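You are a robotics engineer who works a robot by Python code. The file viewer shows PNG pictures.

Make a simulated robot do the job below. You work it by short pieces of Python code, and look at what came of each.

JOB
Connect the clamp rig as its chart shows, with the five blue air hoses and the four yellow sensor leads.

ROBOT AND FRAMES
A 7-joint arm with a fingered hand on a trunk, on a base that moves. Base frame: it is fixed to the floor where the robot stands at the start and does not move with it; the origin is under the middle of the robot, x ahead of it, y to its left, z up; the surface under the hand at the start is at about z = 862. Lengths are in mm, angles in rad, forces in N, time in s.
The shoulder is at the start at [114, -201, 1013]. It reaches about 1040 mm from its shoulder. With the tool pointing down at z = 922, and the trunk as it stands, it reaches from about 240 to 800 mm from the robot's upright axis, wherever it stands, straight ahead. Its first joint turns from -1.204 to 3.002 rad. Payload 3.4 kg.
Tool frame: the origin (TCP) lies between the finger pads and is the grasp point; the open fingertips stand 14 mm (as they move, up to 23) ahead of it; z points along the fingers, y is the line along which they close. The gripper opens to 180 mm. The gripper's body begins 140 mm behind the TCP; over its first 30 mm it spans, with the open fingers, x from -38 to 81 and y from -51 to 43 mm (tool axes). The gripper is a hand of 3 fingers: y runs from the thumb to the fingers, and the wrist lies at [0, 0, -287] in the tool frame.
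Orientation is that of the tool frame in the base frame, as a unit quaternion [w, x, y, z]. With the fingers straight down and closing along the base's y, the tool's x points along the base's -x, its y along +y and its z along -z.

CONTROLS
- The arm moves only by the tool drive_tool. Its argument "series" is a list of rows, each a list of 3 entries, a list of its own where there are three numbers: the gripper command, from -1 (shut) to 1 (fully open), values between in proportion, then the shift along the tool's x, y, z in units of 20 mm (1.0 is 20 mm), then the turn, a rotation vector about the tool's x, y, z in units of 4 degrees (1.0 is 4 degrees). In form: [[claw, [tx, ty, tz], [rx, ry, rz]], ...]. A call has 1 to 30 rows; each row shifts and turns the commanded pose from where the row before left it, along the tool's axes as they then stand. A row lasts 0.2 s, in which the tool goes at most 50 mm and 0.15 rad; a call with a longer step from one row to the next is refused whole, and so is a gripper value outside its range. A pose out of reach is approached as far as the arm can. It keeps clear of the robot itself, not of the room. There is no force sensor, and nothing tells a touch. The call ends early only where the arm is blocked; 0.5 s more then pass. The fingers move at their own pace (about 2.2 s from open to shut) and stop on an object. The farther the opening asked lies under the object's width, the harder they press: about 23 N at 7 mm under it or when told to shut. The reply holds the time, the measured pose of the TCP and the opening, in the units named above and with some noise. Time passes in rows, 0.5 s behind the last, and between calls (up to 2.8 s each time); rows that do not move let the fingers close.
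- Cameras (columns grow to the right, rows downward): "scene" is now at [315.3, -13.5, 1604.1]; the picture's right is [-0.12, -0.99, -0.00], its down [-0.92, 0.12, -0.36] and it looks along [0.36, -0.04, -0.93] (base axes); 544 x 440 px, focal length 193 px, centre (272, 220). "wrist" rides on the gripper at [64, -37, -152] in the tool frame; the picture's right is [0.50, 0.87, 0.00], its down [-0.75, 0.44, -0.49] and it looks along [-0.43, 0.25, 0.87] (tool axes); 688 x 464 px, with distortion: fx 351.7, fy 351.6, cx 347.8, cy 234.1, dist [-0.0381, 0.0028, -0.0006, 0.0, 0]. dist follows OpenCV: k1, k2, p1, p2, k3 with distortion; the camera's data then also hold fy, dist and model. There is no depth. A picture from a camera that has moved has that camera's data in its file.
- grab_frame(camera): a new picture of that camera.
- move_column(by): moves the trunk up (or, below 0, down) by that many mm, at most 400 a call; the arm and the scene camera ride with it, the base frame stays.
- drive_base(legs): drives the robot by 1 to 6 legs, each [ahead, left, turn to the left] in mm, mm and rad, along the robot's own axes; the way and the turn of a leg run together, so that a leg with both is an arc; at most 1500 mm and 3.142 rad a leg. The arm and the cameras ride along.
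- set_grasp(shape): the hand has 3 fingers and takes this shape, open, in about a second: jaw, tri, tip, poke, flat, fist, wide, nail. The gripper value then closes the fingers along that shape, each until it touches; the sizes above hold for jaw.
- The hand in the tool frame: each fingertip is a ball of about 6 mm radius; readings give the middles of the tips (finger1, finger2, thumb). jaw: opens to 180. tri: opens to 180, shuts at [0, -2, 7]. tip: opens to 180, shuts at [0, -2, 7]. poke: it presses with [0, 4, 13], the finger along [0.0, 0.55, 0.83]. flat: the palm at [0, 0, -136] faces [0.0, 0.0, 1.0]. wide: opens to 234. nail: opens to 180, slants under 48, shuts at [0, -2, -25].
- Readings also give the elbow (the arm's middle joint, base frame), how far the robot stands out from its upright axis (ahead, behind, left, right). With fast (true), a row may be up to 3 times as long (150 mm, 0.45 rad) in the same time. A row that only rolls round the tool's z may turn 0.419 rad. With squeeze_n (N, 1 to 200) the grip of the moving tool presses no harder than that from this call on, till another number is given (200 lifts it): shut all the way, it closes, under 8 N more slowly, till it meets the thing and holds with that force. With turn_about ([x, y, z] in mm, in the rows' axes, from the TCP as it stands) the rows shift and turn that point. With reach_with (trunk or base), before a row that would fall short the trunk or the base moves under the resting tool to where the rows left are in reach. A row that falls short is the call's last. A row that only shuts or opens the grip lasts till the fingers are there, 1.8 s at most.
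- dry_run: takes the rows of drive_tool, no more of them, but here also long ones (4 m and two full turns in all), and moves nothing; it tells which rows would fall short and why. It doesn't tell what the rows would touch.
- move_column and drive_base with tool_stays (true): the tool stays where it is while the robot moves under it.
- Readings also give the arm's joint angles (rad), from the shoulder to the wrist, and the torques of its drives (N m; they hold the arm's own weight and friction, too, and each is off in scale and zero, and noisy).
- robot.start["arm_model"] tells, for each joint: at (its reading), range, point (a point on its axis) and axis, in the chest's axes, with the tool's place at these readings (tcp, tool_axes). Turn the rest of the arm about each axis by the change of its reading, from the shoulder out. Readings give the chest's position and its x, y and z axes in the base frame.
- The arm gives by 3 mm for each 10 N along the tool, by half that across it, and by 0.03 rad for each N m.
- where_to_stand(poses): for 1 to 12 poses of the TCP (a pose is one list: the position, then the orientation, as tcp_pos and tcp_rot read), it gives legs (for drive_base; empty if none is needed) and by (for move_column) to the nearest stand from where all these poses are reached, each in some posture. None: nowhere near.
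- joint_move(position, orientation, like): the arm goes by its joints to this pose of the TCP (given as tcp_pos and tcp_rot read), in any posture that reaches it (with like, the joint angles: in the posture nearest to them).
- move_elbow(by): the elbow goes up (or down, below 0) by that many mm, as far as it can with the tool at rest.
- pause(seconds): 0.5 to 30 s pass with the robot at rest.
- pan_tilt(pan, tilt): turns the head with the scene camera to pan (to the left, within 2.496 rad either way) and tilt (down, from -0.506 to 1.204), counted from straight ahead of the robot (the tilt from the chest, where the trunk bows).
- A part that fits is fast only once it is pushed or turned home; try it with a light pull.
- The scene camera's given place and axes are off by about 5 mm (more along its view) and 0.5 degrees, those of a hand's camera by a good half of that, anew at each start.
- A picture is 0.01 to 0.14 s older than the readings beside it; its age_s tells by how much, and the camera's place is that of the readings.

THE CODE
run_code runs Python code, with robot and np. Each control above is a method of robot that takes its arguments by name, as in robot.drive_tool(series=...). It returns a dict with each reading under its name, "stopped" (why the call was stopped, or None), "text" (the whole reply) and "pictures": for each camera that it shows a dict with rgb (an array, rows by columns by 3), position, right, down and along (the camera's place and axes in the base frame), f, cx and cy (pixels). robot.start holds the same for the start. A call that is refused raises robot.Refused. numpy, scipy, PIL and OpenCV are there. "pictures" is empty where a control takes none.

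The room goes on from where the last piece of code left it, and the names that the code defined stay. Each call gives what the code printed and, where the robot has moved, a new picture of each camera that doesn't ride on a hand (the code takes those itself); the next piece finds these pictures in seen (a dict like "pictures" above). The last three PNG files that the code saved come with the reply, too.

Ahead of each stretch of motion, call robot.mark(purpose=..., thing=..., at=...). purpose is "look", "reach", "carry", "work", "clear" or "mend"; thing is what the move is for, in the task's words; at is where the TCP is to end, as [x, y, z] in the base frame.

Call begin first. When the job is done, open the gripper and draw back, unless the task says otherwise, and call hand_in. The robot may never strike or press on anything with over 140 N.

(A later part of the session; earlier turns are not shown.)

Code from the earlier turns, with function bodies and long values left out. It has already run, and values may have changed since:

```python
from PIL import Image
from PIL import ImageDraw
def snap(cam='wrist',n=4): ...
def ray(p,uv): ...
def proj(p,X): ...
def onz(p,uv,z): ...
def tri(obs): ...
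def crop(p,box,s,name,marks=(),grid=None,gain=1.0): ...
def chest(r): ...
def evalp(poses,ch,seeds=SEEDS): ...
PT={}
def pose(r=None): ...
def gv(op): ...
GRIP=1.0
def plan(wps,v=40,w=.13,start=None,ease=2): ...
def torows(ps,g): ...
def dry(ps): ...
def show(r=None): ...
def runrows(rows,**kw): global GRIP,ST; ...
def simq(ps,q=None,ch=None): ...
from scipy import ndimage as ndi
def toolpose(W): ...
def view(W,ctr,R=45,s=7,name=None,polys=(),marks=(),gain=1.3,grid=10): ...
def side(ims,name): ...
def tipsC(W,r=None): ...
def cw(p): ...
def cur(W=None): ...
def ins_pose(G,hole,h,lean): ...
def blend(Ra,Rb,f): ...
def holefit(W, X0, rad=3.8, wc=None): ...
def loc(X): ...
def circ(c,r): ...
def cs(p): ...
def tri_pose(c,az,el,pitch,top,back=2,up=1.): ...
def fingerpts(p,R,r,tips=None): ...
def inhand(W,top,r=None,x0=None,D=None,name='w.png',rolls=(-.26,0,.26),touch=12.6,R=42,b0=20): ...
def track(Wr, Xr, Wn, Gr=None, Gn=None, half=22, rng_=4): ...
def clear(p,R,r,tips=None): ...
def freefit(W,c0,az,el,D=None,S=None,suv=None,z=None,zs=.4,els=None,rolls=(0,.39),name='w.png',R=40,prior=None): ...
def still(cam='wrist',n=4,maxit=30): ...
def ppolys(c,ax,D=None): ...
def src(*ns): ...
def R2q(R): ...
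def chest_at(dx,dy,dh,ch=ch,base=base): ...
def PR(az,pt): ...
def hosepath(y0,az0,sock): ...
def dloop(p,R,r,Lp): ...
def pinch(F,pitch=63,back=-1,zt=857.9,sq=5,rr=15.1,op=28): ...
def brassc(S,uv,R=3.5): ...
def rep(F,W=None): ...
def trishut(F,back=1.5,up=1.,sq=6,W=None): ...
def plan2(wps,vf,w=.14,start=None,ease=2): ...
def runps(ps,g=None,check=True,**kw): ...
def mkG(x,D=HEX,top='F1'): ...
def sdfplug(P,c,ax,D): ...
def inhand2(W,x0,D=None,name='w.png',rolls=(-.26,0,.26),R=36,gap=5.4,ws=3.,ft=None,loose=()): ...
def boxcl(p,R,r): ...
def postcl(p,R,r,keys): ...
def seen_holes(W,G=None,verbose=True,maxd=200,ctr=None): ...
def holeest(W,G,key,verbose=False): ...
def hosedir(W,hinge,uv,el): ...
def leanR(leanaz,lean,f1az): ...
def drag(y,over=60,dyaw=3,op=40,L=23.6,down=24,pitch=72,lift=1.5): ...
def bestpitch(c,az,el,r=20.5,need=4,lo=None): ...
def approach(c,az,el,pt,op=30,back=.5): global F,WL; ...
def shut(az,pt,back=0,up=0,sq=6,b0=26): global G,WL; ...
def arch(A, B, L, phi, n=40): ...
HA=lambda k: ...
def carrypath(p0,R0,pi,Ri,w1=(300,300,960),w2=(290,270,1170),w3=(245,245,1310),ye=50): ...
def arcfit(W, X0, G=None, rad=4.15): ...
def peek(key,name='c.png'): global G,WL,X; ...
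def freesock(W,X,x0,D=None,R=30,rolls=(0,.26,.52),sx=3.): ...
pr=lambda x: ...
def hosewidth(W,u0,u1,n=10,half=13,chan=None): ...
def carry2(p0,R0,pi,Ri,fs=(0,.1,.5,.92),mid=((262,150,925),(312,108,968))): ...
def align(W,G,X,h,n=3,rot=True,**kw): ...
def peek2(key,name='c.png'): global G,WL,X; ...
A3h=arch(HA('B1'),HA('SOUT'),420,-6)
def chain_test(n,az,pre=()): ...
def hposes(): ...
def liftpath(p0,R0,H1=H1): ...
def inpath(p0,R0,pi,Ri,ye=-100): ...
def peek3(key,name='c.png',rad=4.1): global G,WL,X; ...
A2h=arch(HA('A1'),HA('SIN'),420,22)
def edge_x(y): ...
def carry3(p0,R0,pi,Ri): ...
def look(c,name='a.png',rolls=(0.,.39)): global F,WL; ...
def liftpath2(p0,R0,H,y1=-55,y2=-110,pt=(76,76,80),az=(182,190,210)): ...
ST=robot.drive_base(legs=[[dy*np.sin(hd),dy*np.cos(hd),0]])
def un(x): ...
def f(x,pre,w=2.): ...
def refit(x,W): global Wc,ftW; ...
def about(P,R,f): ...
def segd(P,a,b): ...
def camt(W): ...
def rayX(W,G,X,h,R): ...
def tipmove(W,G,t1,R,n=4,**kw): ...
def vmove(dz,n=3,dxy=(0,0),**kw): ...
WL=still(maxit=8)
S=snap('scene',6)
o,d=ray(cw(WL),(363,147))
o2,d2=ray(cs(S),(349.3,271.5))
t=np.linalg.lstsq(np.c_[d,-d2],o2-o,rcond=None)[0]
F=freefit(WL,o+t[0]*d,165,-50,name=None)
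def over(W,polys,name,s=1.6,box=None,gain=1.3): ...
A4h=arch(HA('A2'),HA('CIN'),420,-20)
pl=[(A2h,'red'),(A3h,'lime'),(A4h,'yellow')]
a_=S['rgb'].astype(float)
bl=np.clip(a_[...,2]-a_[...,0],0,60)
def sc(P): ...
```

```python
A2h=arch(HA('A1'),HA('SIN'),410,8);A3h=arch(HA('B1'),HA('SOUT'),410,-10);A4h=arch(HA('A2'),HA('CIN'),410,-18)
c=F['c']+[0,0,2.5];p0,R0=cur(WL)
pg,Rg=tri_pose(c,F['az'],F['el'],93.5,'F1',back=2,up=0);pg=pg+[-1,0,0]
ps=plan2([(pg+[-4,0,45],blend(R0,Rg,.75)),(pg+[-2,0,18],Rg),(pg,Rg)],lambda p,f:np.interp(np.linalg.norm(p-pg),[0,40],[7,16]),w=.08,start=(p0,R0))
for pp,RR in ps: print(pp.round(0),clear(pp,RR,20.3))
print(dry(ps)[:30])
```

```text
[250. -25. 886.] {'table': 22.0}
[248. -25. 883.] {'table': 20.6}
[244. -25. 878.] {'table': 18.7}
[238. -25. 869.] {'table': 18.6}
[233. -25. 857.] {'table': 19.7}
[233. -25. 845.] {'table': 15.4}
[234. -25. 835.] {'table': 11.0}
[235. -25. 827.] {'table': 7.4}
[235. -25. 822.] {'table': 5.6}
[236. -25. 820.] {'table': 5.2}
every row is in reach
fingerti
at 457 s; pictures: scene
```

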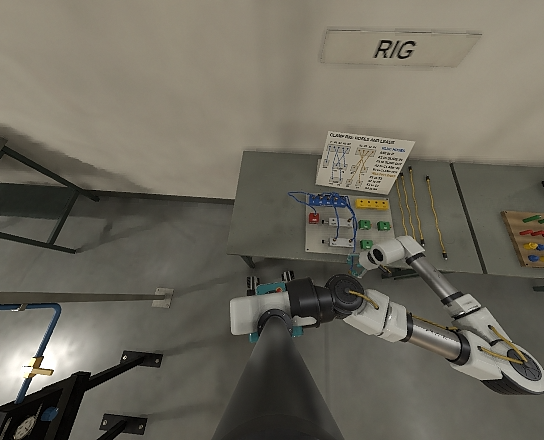

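```python
robot.mark(purpose='reach',thing='other plug of the fifth blue hose',at=pg.round().tolist())
runps(ps,check=False);look(c)
```

```text
t 459.4 tcp [236.2, -25.9, 819.9] open 25.3 tips [[16.7, 9.9, 8.3], [-18.5, 10.7, 6.9], [-0.2, -20.1, 8.1]] 
  q [1.375, 2.236, -1.963, 2.41, -1.953, 1.035, 1.47] tq [-4.55, 3.8, 5.8, 1.49, 0.57, 0.15, -0.11] elbow [-59.2, -155.6, 1287.7] stop None
  rows 9 err [ 0.51 -0.43 -0.14] [ 0.17  0.19 -0.4 ]
  fit [236.84, -26.25, 808.74, 179.02, -52.98, -0.16, -0.52, 0.35] 0.0243
  fit [236.84, -26.25, 808.74, 179.02, -52.98, 0.62, -0.52, 0.35] 0.0243
[236.84 -26.25 808.74] 179.0208284115626 -52.98334233859683
along [ 10.5 -10.6  -8.4] dist [16.7 19.2 18.3] centre off [-0.25 -0.68 -3.36]
along 2.8206667566452888 up -1.8323195894480229 side -0.6861185735780767
at 459 s; pictures: scene, a.png
```

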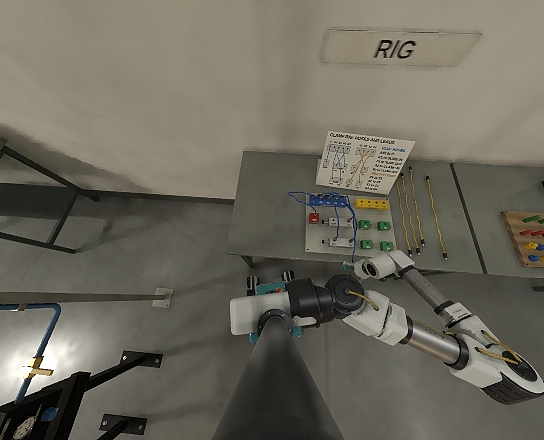

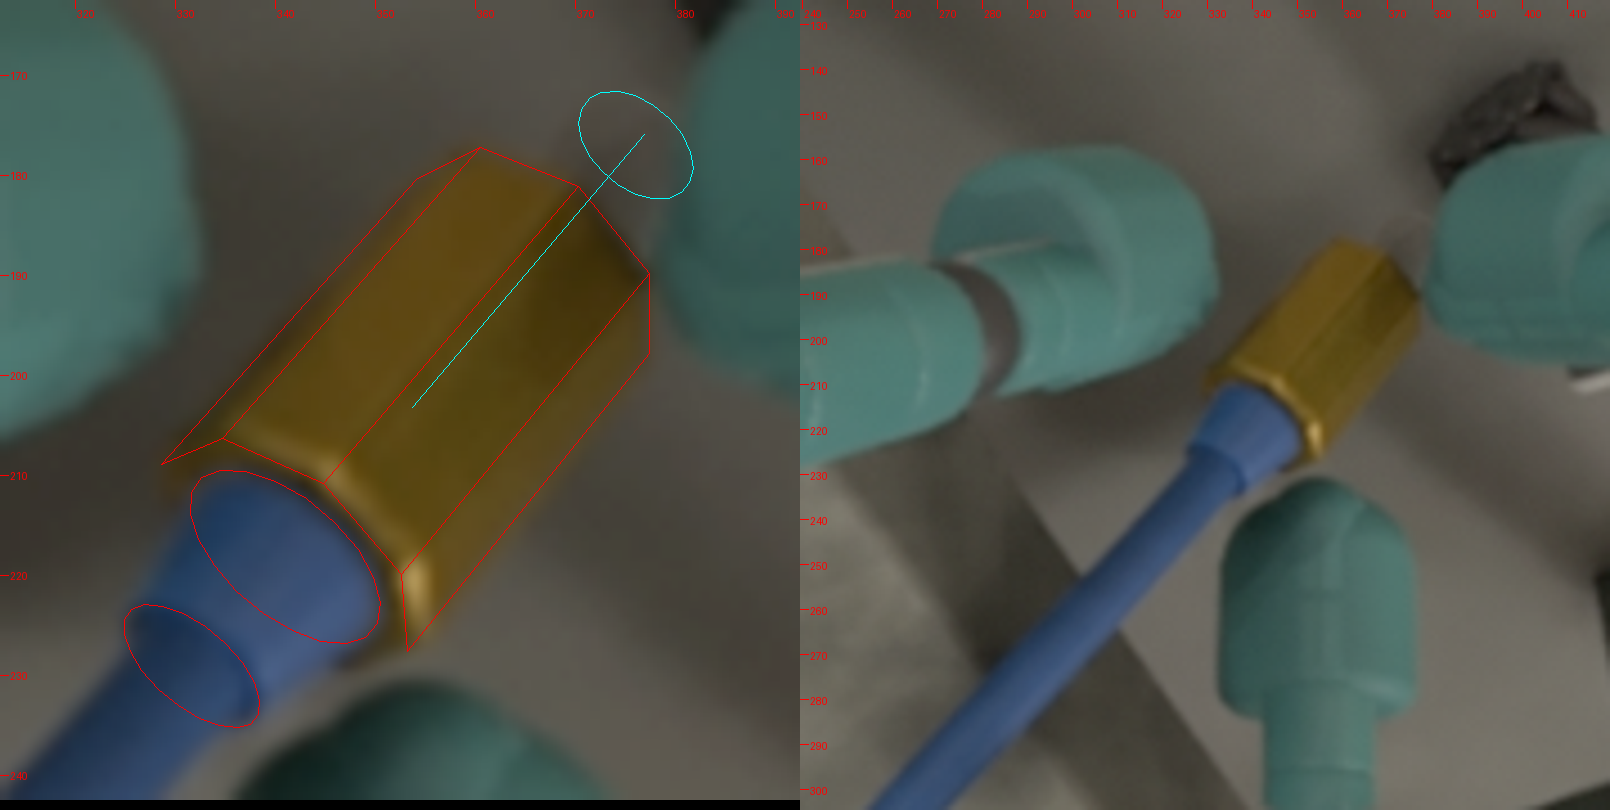

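```python
p,R=cur(WL);d=np.array([1,-.6,-1.8])
rows=torows([(p,R),(p+d*.6,R),(p+d,R)],[gv(24),-1])+[[-1,[0,0,0],[0,0,0]]]
runrows(rows,squeeze_n=6);show()
WL=snap('wrist',2);G=inhand(WL,'F1',name='a.png',b0=38,rolls=(-.16,.23))
a,Ra=toolpose(WL);print(Ra@G['ax'],a+Ra@G['c'])
```

```text
t 460.5 tcp [236.2, -25.3, 818.7] open 10.7 tips [[9.4, 4.4, 6.9], [-12.1, 8.2, 6.7], [-0.1, -10.4, 7.2]] 
  q [1.377, 2.231, -1.965, 2.407, -1.955, 1.035, 1.473] tq [-4.65, 3.62, 6.04, 1.79, 0.67, 0.25, -0.12] elbow [-58.0, -159.9, 1284.6] stop None
  fit [3.19, -1.74, 1.19, 28.94, 1.42, -0.3, -0.0, 0.09] 0.0533 [11.66 11.41 11.53] tip [ 7.99  8.05 31.09]
  fit [3.48, -1.63, 1.38, 31.34, 1.39, 0.17, 0.08, 0.1] 0.0566 [11.39 11.23 11.71] tip [ 8.98  8.83 30.77]
centre [-1.56  1.86 10.53] axis [0.41 0.26 0.87] tip [ 7.99  8.05 31.09]
[-0.43  0.06 -0.9 ] [237.33 -23.55 808.17]
at 461 s; pictures: scene, a.png
```

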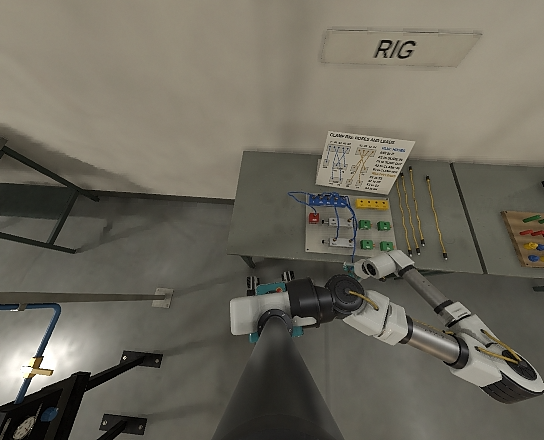

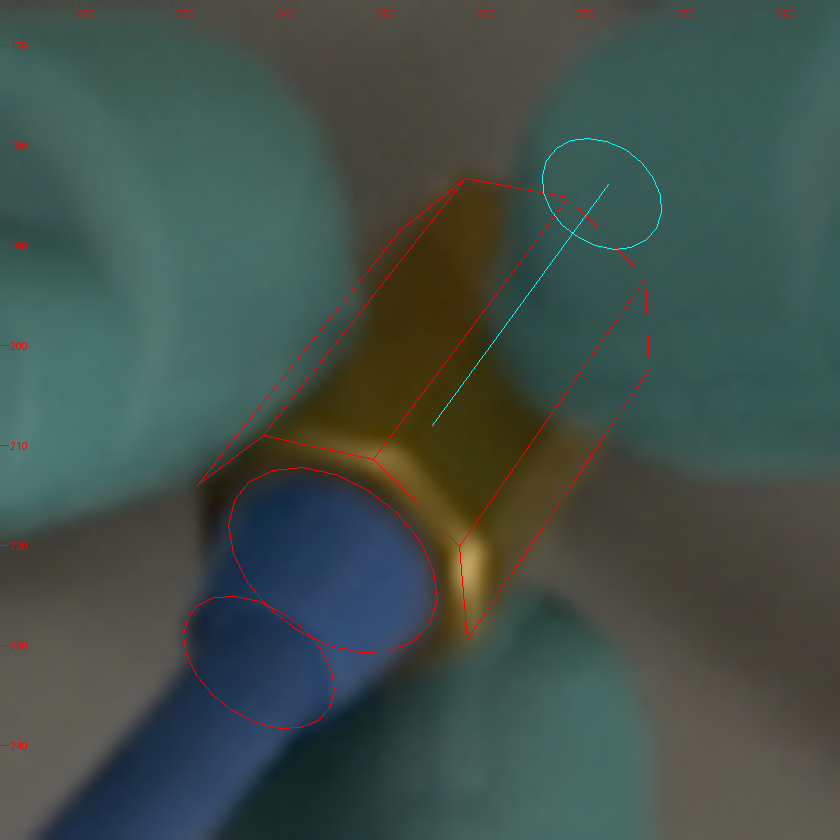

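```python
hole=loc(PT['COUT']);ftl=np.array(ST['fingertips'])
def dparts(p,R,Lp):
    P=fingerpts(p,R,12,ftl);t=np.linspace(0,len(Lp)-1,80);Ld=np.array([np.interp(t,np.arange(len(Lp)),Lp[:,i]) for i in range(3)]).T
    d=(np.linalg.norm(P[:,None,:3]-Ld[None],axis=2)-P[:,3:4]).min(1)-3
    return [int(d[i*36:(i+1)*36].min()) for i in range(3)]+[int(d[108:112].min()),int(d[112])]
for lean in range(120,271,15):
    pi,Ri=ins_pose(G,hole,-12,lean);sc_,q_,el_=evalp([(pi,Ri)],chest(ST))
    print(lean,clear(pi,Ri,12,ftl),postcl(pi,Ri,12,['SOUT','SIN','CIN','AIR','A2','B1']),'h2',dparts(pi,Ri,A2h),'h3',dparts(pi,Ri,A3h),'h4',dparts(pi,Ri,A4h),(pi+Ri@[66,-38,-160]).round(),sc_.round(2))
```

```text
120 {'clamp': 3.2} {} h2 [123, 49, 43, 63, 112] h3 [53, 25, -8, -8, 33] h4 [81, 72, 44, 60, 123] [ 377.  121. 1041.] [0.21]
135 {'clamp': 3.2} {} h2 [115, 62, 32, 59, 91] h3 [34, 23, 3, -18, 28] h4 [79, 77, 32, 57, 111] [ 363.   89. 1041.] [0.15]
150 {'clamp': 3.2} {} h2 [99, 73, 23, 49, 67] h3 [14, 17, 18, -26, 35] h4 [76, 78, 19, 51, 98] [ 358.   55. 1041.] [0.11]
165 {'clamp': 3.2} {} h2 [77, 76, 13, 36, 45] h3 [-8, 7, 34, -23, 52] h4 [73, 75, 7, 43, 84] [ 361.   20. 1041.] [0.08]
180 {'clamp': 3.2} {'SOUT': 19.2} h2 [52, 69, 2, 20, 27] h3 [5, -5, 50, -10, 73] h4 [70, 70, 0, 32, 70] [ 374.  -12. 1041.] [0.11]
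195 {'clamp': 3.2} {} h2 [27, 58, -9, 3, 23] h3 [29, -3, 64, 6, 95] h4 [61, 62, -8, 21, 59] [ 394.  -40. 1041.] [0.19]
210 {'clamp': 3.2} {} h2 [1, 45, -4, -12, 34] h3 [52, 6, 75, 24, 116] h4 [47, 52, -8, 8, 52] [ 421.  -62. 1041.] [0.29]
225 {'clamp': 3.2} {} h2 [-3, 29, 7, -23, 50] h3 [73, 16, 84, 40, 135] h4 [30, 40, 1, -1, 51] [ 453.  -76. 1041.] [0.41]
240 {'clamp': 3.2} {'CIN': 16.9} h2 [19, 13, 16, -21, 66] h3 [90, 24, 82, 55, 146] h4 [11, 28, 12, -8, 58] [ 487.  -82. 1041.] [0.53]
255 {'clamp': 3.2} {'CIN': 2.6} h2 [40, -2, 21, -11, 77] h3 [102, 31, 70, 66, 142] h4 [-7, 14, 24, -9, 70] [ 522.  -78. 1041.] [0.6]
270 {'clamp': 3.2} {'CIN': 1.1} h2 [58, -9, 22, -2, 81] h3 [107, 43, 57, 71, 125] h4 [1, 2, 33, -3, 84] [ 554.  -66. 1041.] [0.62]
at 461 s; pictures: none, as the robot has not moved
```

```python
p0,R0=cur(WL);pi,Ri=ins_pose(G,hole,20,197)
def carry5(p0,R0,pi,Ri):
    wps=[(p0+[-4,0,40],R0),((240,-50,950),blend(R0,Ri,.1)),((295,-70,1070),blend(R0,Ri,.3)),((362,-35,1128),blend(R0,Ri,.55)),((412,22,1100),blend(R0,Ri,.8)),(pi+[-36,-11,70],Ri),(pi,Ri)]
    return plan2(wps,lambda p,f:min(np.interp(np.linalg.norm(p-p0),[0,60],[14,30]),np.interp(np.linalg.norm(p-pi),[0,150],[12,30])),w=.11,start=(p0,R0))
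ps=carry5(p0,R0,pi,Ri);Q=simq(ps)
for (pp,RR),q in list(zip(ps,Q))[::2]:
    print(pp.round(0),clear(pp,RR,12,ftl),'h2',dparts(pp,RR,A2h),'h3',dparts(pp,RR,A3h),'h4',min(dparts(pp,RR,A4h)),'span',int(np.linalg.norm(pp-HA('B2'))),q[0].round(2),round(float(q[1]),1))
print(len(ps),dry(ps+[(pi-[0,0,40],Ri)]))
```

```text
[236. -26. 819.] {'table': 8.8} h2 [171, 107, 118, 107, 182] h3 [196, 114, 169, 135, 226] h4 191 span 390 [ 1.32  2.2  -1.94  2.39 -1.94  0.99  1.49] 0.0
[235. -26. 834.] {'table': 14.1} h2 [171, 106, 119, 113, 187] h3 [196, 113, 171, 141, 231] h4 193 span 387 [ 1.21  2.21 -1.84  2.41 -1.9   0.96  1.49] 0.0
[235. -32. 879.] {} h2 [150, 107, 121, 134, 207] h3 [181, 119, 171, 158, 248] h4 197 span 379 [ 1.12  2.31 -1.67  2.45 -1.75  0.96  1.38] 0.0
[241. -45. 935.] {} h2 [135, 109, 121, 160, 232] h3 [174, 135, 168, 184, 272] h4 189 span 370 [ 1.1   2.44 -1.52  2.44 -1.54  1.01  1.2 ] 0.0
[259. -57. 990.] {} h2 [131, 114, 120, 183, 252] h3 [175, 144, 170, 207, 291] h4 180 span 359 [ 1.2   2.49 -1.38  2.41 -1.4   1.16  1.09] 0.0
[ 284.  -63. 1042.] {} h2 [132, 116, 123, 205, 269] h3 [177, 152, 175, 228, 307] h4 168 span 349 [ 1.33  2.44 -1.25  2.34 -1.32  1.35  1.07] 0.0
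[ 318.  -58. 1089.] {} h2 [127, 113, 120, 222, 278] h3 [170, 152, 169, 241, 313] h4 150 span 336 [ 1.38  2.34 -1.11  2.29 -1.26  1.46  1.09] 0.0
[ 360.  -32. 1117.] {} h2 [107, 99, 102, 221, 267] h3 [143, 128, 143, 233, 297] h4 120 span 313 [ 1.36  2.22 -1.    2.27 -1.24  1.46  1.16] 0.0
[ 400.    7. 1105.] {} h2 [67, 67, 62, 189, 224] h3 [90, 77, 92, 193, 249] h4 75 span 275 [ 1.34  2.12 -1.    2.33 -1.31  1.34  1.24] 0.0
[ 430.   29. 1062.] {} h2 [27, 37, 18, 138, 166] h3 [47, 29, 52, 139, 196] h4 29 span 229 [ 1.32  2.06 -1.12  2.38 -1.45  1.17  1.28] 0.0
[ 450.   36. 1020.] {} h2 [23, 45, -6, 92, 119] h3 [40, 1, 56, 94, 158] h4 2 span 191 [ 1.28  2.01 -1.23  2.38 -1.59  1.04  1.31] 0.0
[467.  42. 987.] {} h2 [23, 61, -3, 57, 83] h3 [38, -10, 72, 60, 131] h4 -8 span 164 [ 1.24  1.95 -1.29  2.36 -1.7   0.96  1.36] 0.0
[481.  46. 961.] {} h2 [23, 63, -2, 30, 55] h3 [35, -9, 71, 34, 113] h4 -2 span 147 [ 1.2   1.89 -1.33  2.33 -1.78  0.92  1.42] 0.0
[486.  48. 950.] {} h2 [23, 60, -5, 19, 44] h3 [35, -10, 67, 24, 107] h4 -5 span 140 [ 1.18  1.86 -1.34  2.32 -1.82  0.9   1.44] 0.0
27 every row is in reach
fingertips at the last pose, as now bent (base frame): [[479.0, 46.0, 899.0], [491.0, 63.0, 907.0], [496.0, 42.0, 907.0]]
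at 461 s; pictures: scene
```

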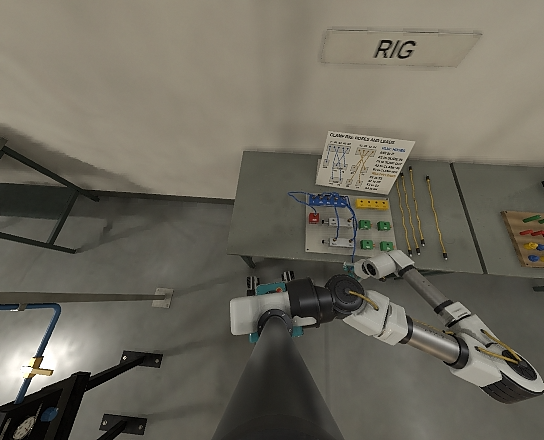

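```python
robot.mark(purpose='carry',thing='fifth blue hose, plug to CLAMP OUT',at=pi.round().tolist())
runps(ps,check=False,squeeze_n=9)
WL=snap('wrist',3);S=snap('scene',2);G=inhand(WL,'F1',name=None,x0=G['x'])
side([G['im'],view(cw(WL),(345,230),200,2.1,None,gain=1.5)],'a.png');view(cs(S),(480,0,900),50,9,'b.png',gain=1.4)
```

```text
t 466.9 tcp [485.0, 49.2, 951.9] open 12.5 tips [[9.9, 5.6, 6.9], [-12.1, 8.2, 6.7], [-0.5, -8.2, 6.1]] 
  q [1.155, 1.88, -1.307, 2.349, -1.833, 0.894, 1.464] tq [3.73, 7.52, 7.89, -0.41, 0.48, -0.15, -0.1] elbow [81.9, -197.4, 1295.5] stop None
  rows 26 err [-1.21  1.5   2.36] [-0.2  -0.51  0.11]
  fit [-5.95, 1.11, 4.14, 12.52, 17.72, -0.47, 0.42, -0.01] 0.0974 [11.77 10.41 13.44] tip [-1.42 12.19 21.37]
centre [-2.04  3.57 -0.47] axis [0.03 0.37 0.93] tip [-1.42 12.19 21.37]
at 467 s; pictures: scene, a.png, b.png
```

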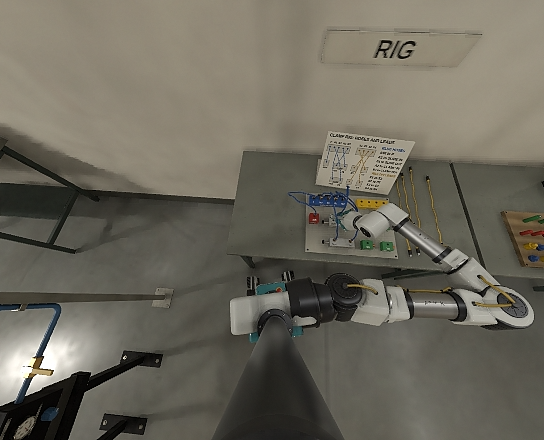

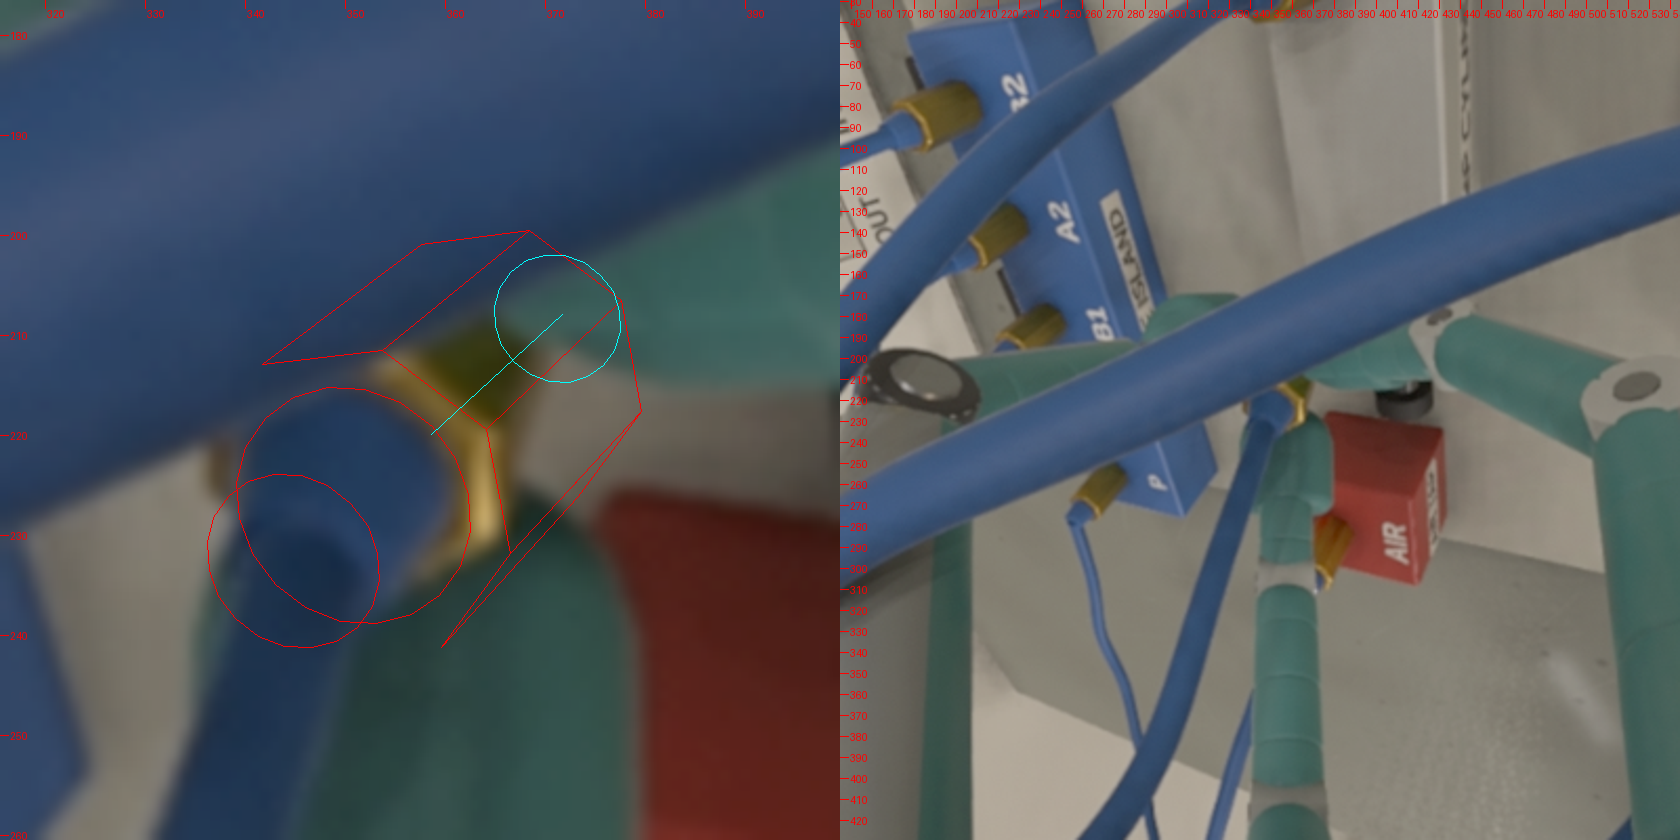

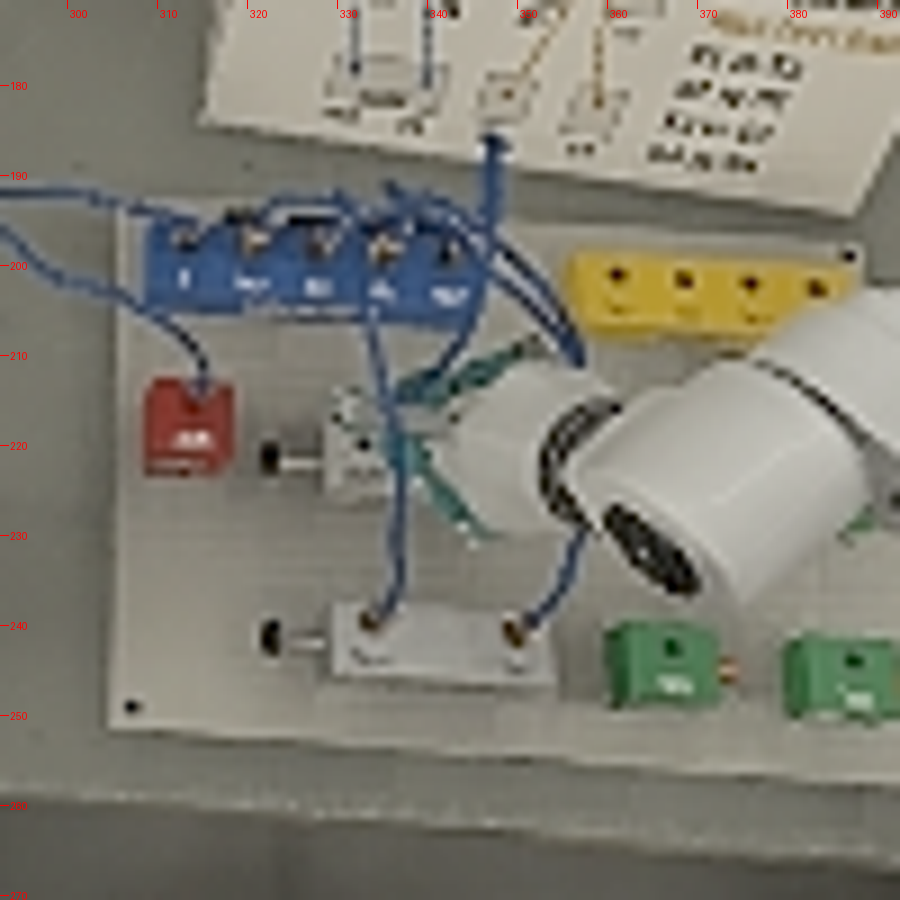

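```python
def paint(W,poly):
    W=dict(W);im=Image.fromarray(W['rgb']);ImageDraw.Draw(im).polygon([tuple(p_) for p_ in poly],fill=(50,110,100));W['rgb']=np.array(im);return W
WL=snap('wrist',3)
Wm=paint(WL,[(300,234),(365,206.5),(400,192),(400,150),(300,190)])
G=inhand(Wm,'F1',name=None,b0=18,rolls=(-.3,0,.25));a,Ra=toolpose(WL);print(Ra@G['ax'],a+Ra@G['tip']-hole)
side([G['im'],view(cw(WL),(350,225),42,10,None,gain=1.6)],'a.png')
```

```text
fit [3.07, -1.25, 0.67, 20.72, -5.53, -0.26, 0.61, -0.66] 0.0622 [11.89 11.31 10.14] tip [ 7.16  4.28 31.8 ]
  fit [3.09, -1.24, 0.67, 20.79, -5.58, -0.27, 0.61, -0.66] 0.062 [11.88 11.3  10.15] tip [ 7.2   4.29 31.81]
  fit [3.06, -1.25, 0.67, 20.72, -5.53, -0.26, 0.61, -0.66] 0.0622 [11.89 11.31 10.14] tip [ 7.16  4.28 31.8 ]
centre [-1.13  2.11  9.95] axis [0.35 0.09 0.93] tip [ 7.2   4.29 31.81]
[ 0.18 -0.08 -0.98] [ 4.29 -2.01 22.31]
at 467 s; pictures: a.png
```

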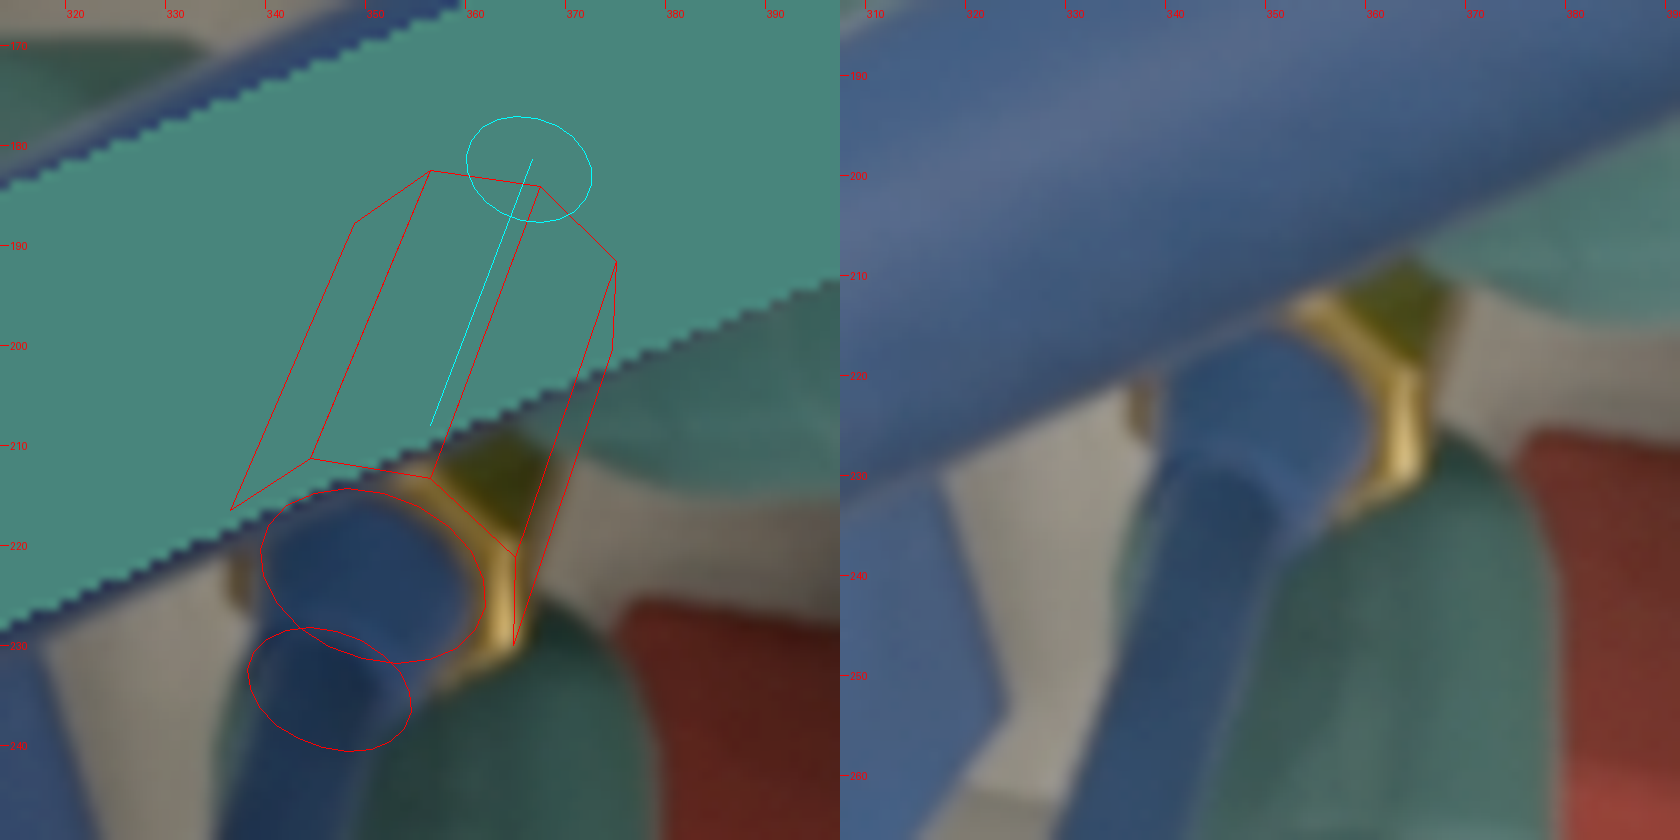

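```python
ftl=np.array(ST['fingertips'])
for lean in (165,172,180):
    pi,Ri=ins_pose(G,hole,-12,lean);sc_,q_,el_=evalp([(pi,Ri)],chest(ST))
    print(lean,clear(pi,Ri,12,ftl),postcl(pi,Ri,12,['SOUT','SIN','CIN']),'h2',dparts(pi,Ri,A2h),'h3',dparts(pi,Ri,A3h),(pi+Ri@[66,-38,-160]).round(),sc_.round(2))
pi,Ri=ins_pose(G,hole,17,172);p0,R0=cur(WL)
ps=plan([(pi,Ri)],10,.09,start=(p0,R0));print(len(ps),dry(ps+[(pi-[0,0,40],Ri)])[:200])
```

```text
165 {'clamp': 3.8} {} h2 [54, 49, -6, 7, 27] h3 [1, 2, 60, -6, 69] [ 379.   -7. 1047.] [0.22]
172 {'clamp': 3.8} {} h2 [44, 47, -11, 1, 22] h3 [10, 3, 66, 0, 79] [ 387.  -21. 1047.] [0.25]
180 {'clamp': 3.8} {} h2 [32, 44, -7, -5, 21] h3 [20, 6, 72, 7, 91] [ 398.  -34. 1047.] [0.28]
8 every row is in reach
fingertips at the last pose, as now bent (base frame): [[478.0, 51.0, 895.0], [495.0, 62.0, 903.0], [491.0, 41.0, 901.0]]
at 467 s; pictures: scene
```

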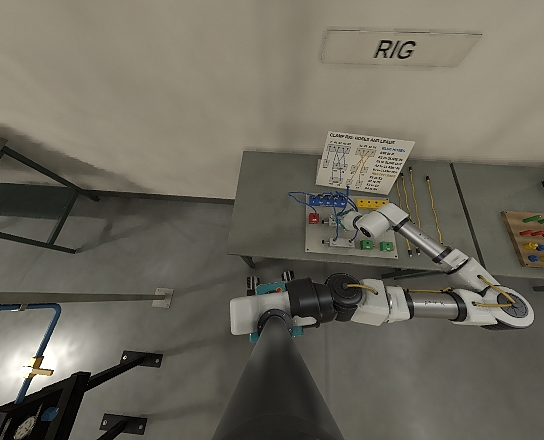

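```python
pi,Ri=ins_pose(G,hole,17,160)
ps=plan([(pi,Ri)],10,.10,start=(p0,R0));runps(ps)
WL=snap('wrist',3);G=inhand(WL,'F1',name=None,x0=G['x']);a,Ra=toolpose(WL);print(Ra@G['ax'],a+Ra@G['tip']-hole)
side([G['im'],view(cw(WL),(345,200),140,3,None,gain=1.5,polys=[circ(hole,4)])],'a.png')
```

```text
t 469.1 tcp [483.1, 51.5, 945.3] open 12.5 tips [[9.9, 5.6, 6.9], [-12.1, 8.2, 6.7], [-0.5, -8.2, 6.1]] 
  q [1.175, 1.698, -1.222, 2.33, -1.873, 1.236, 2.187] tq [7.05, 7.46, 8.51, -0.81, 0.45, 0.08, -0.14] elbow [145.0, -200.9, 1270.8] stop None
  rows 9 err [-3.46  2.25 -1.22] [-0.04  0.26  0.34]
  fit [2.78, -1.18, 0.84, 15.76, -2.12, -0.27, -0.08, -0.03] 0.0547 [12.24 11.41 10.31] tip [ 4.37  4.74 32.18]
centre [-1.59  2.3   9.59] axis [0.25 0.1  0.96] tip [ 4.37  4.74 32.18]
[ 0.09  0.03 -1.  ] [ 1.22  2.08 16.1 ]
at 469 s; pictures: scene, a.png
```

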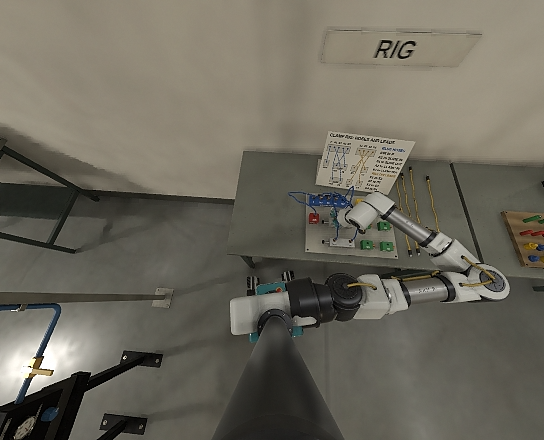

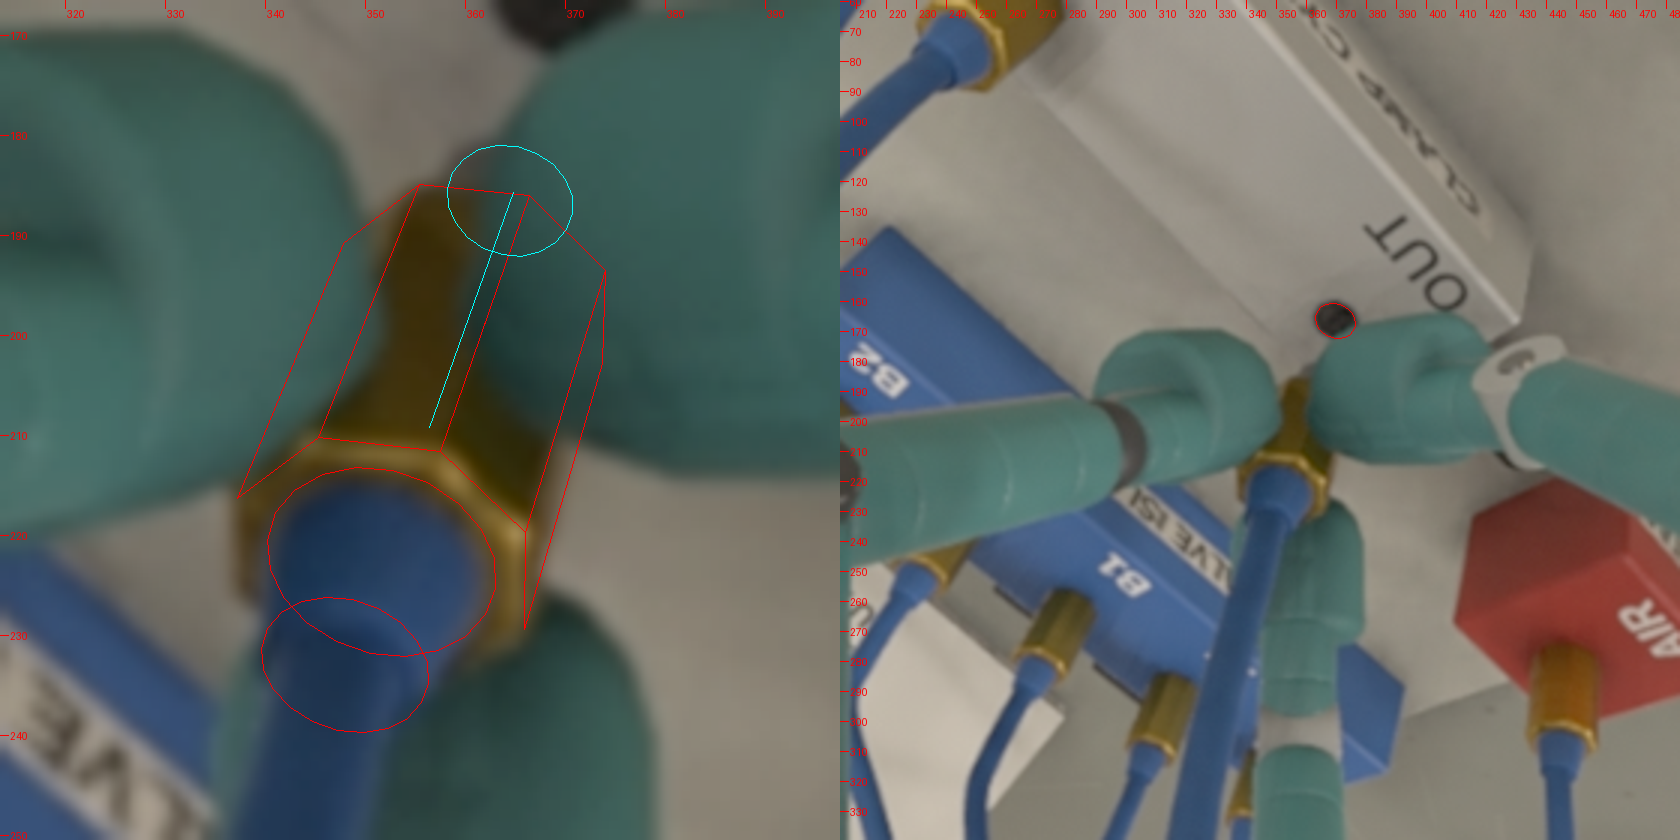

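```python
Xh,rr,nn,uv=holefit(WL,hole);print(Xh-hole,rr,nn);Wh=WL;Gh=G
align(WL,G,Xh,3,n=4);Rh=ST
e=peek3('COUT','a.png');print(e)
```

```text
[-0.15 -0.33  0.  ] 4.198195496901179 36
t 470.2 tcp [487.3, 48.4, 934.3] open 12.1 tips [[9.9, 5.6, 6.9], [-12.1, 8.2, 6.7], [-0.5, -8.2, 6.1]] 
  q [1.162, 1.625, -1.211, 2.264, -1.843, 1.328, 2.159] tq [8.4, 7.91, 8.74, -0.72, 0.59, 0.11, -0.18] elbow [170.3, -195.7, 1255.1] stop None
  fit [2.94, -1.13, 0.92, 15.6, -2.17, -0.27, -0.03, 0.08] 0.0561 [12.21 11.36 10.41] tip [ 4.35  4.8  32.34]
centre [-1.56  2.41  9.73] axis [0.25 0.1  0.96] tip [ 4.35  4.8  32.34]
track [-0.65 -4.33] holes None foot [-0.59 -0.5 ] 
height 3.8 4.6 axis [ 0.01  0.   -1.  ] F [0. 0. 0.]
[0.06 3.83 0.  ]
at 470 s; pictures: scene, a.png
```

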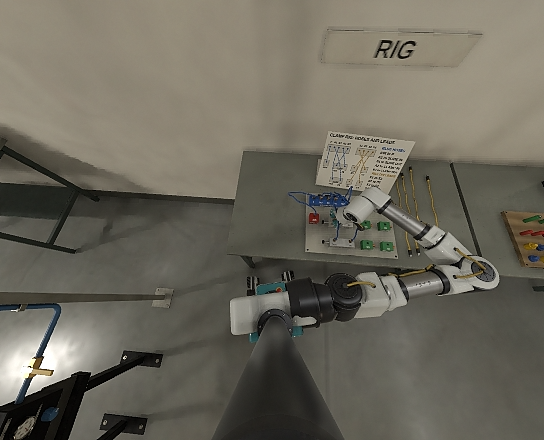

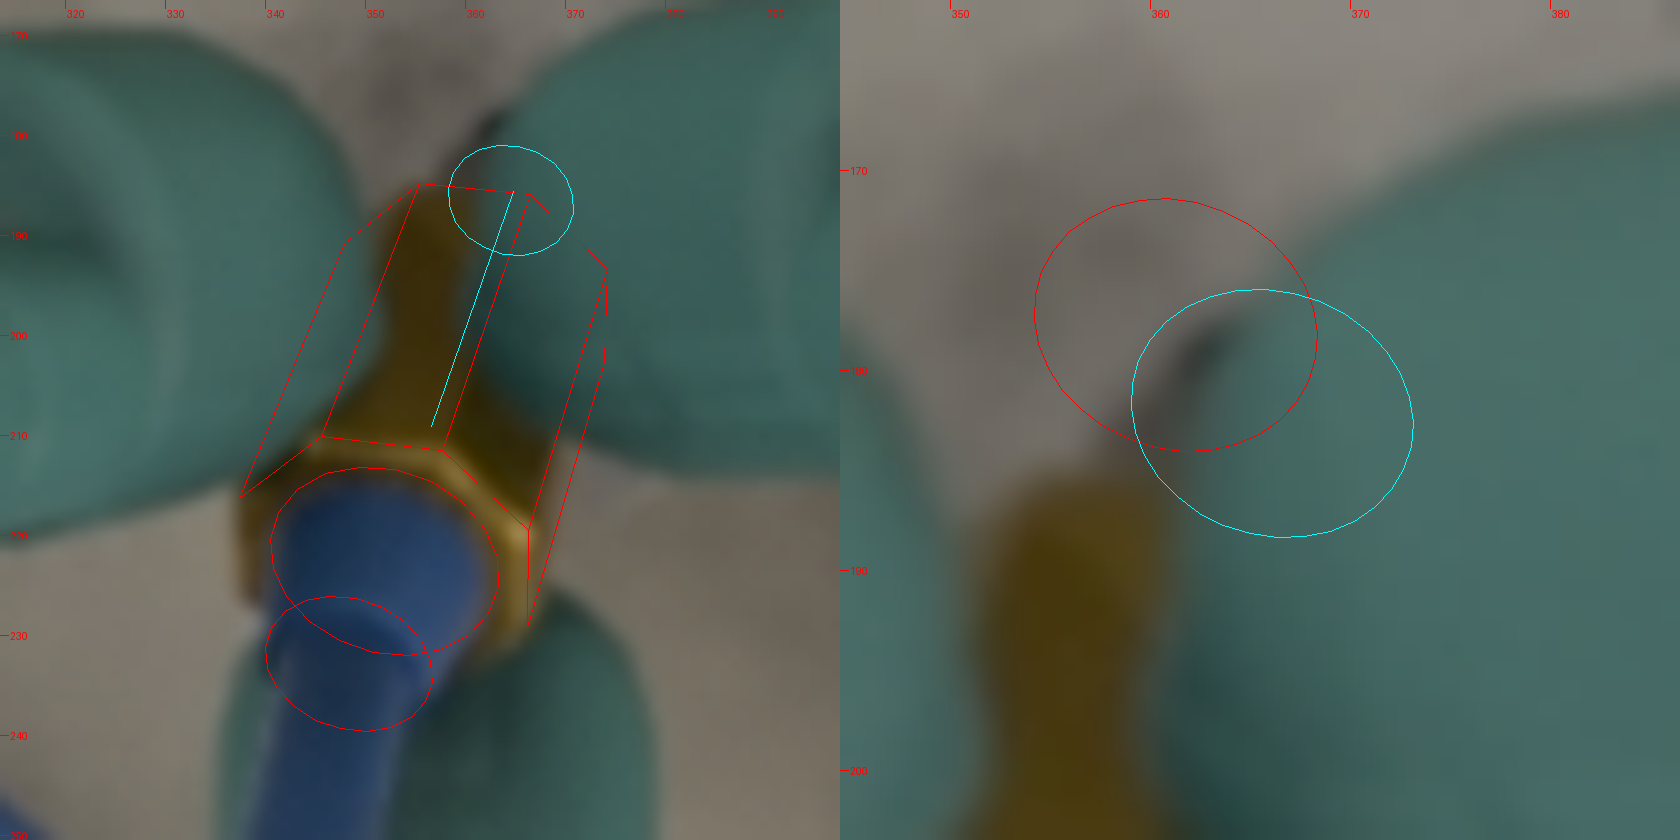

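```python
a,Ra=toolpose(WL);tip=a+Ra@G['tip']
for off,hf in (((-22,8,0),20),((-15,0,0),30),((-25,15,0),16)):
    print(track(Wh,Xh+np.array(off),WL,Gh,G,half=hf)-np.array(off)-tip)
side([view(cw(Wh),(390,160),70,6,None,gain=1.5,polys=[circ(Xh,4.2)]),view(cw(WL),(390,170),70,6,None,gain=1.5,polys=[circ(Xh,4.2)])],'a.png')
```

```text
[-0.27 -3.82 -3.82]
[ 0.73  0.93 -3.82]
[-0.27 -3.82 -3.82]
at 470 s; pictures: a.png
```

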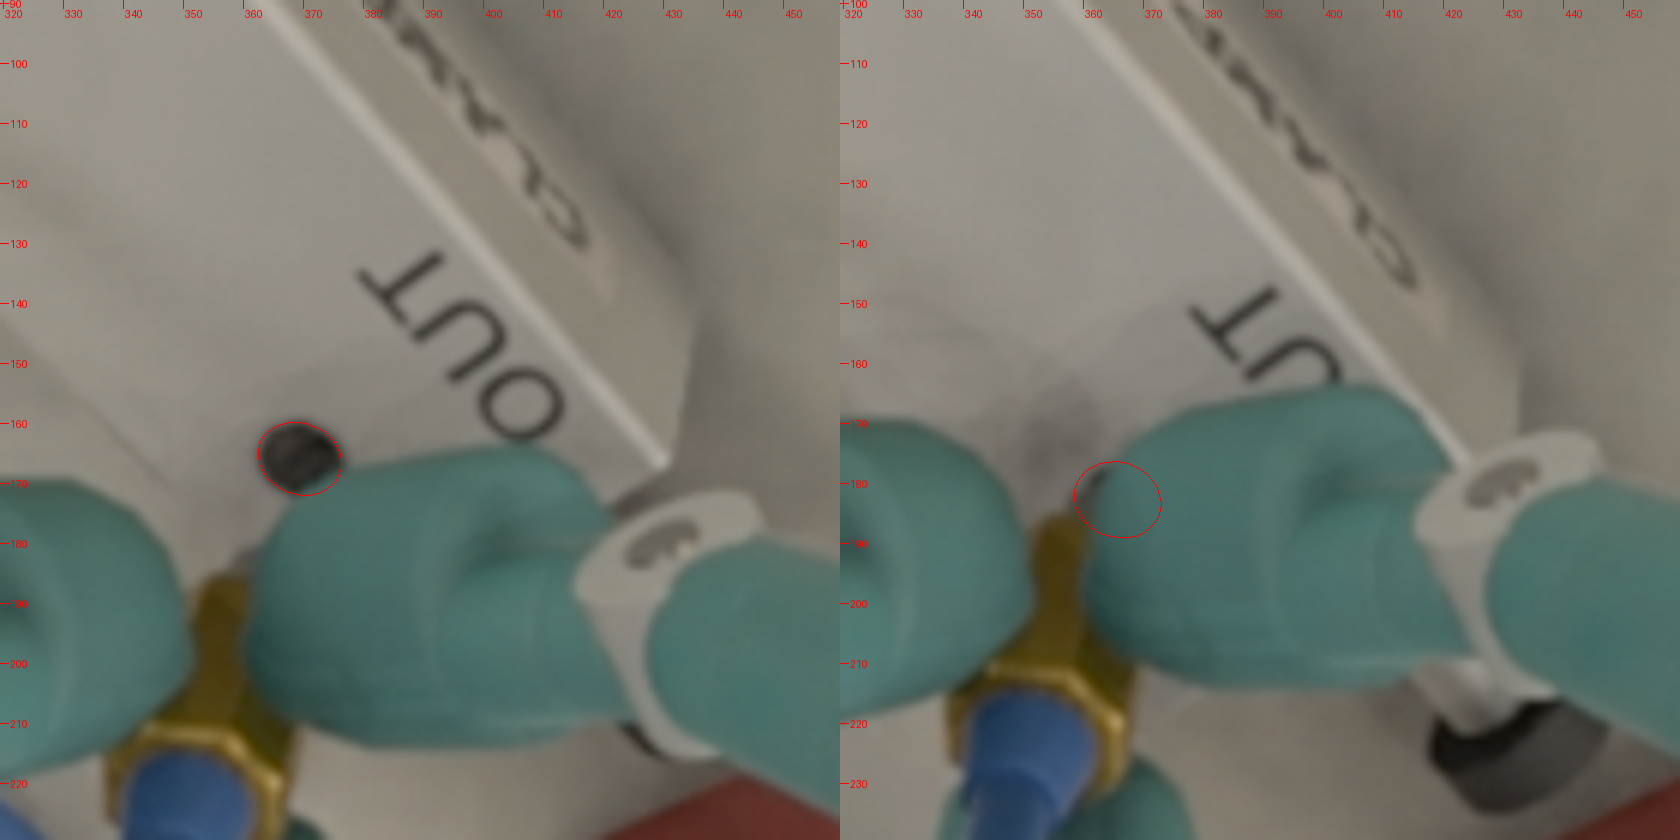

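```python
ds=[onz(cw(WL),u2,Xh[2])-onz(cw(Wh),u1,Xh[2]) for u1,u2 in (((379.3,134.3),(378,150.6)),((393,131.8),(392.3,147.6)),((387.7,144.6),(386.3,160)))]
dx=(Xh+np.mean(ds,0)-tip)[:2];print(np.round(ds,2),dx)
dx=np.clip((dx+[.73,.93])/2,-1.2,1.2)
robot.mark(purpose='work',thing='push the fifth hose into CLAMP OUT',at=[488,49,918])
p,R=pose();ps=[(p,R),(p+[dx[0],dx[1],-1.5],R),(p+[dx[0],dx[1],-4.5],R),(p+[dx[0],dx[1],-8],R),(p+[dx[0],dx[1],-10.5],R)]
runrows(torows(ps,GRIP));show();e=peek2('COUT','a.png')
```

```text
[[-0.29  0.92  0.  ]
 [-0.45  0.84  0.  ]
 [-0.69  0.34  0.  ]] [0.   0.88]
t 471.3 tcp [487.6, 50.5, 924.1] open 12.2 tips [[8.8, 4.9, 6.0], [-12.1, 8.2, 6.7], [-0.5, -8.2, 6.1]] 
  q [1.147, 1.613, -1.222, 2.258, -1.866, 1.314, 2.173] tq [6.64, 6.86, 6.76, -0.72, 0.32, 0.08, -0.11] elbow [172.7, -196.2, 1253.9] stop None
  fit [3.23, -0.95, 1.23, 19.61, -4.61, -0.3, 0.03, 0.08] 0.0562 [11.28 10.9  10.62] tip [ 6.17  4.84 31.78]
centre [-1.58  2.54  9.72] axis [0.33 0.1  0.94] tip [ 6.17  4.84 31.78]
tip-hole [-0.4  -0.92 -5.65] depth by tcp -5.5 axis [-0.07 -0.02 -1.  ] F [-1.46 -0.4   6.69]
at 471 s; pictures: scene, a.png
```

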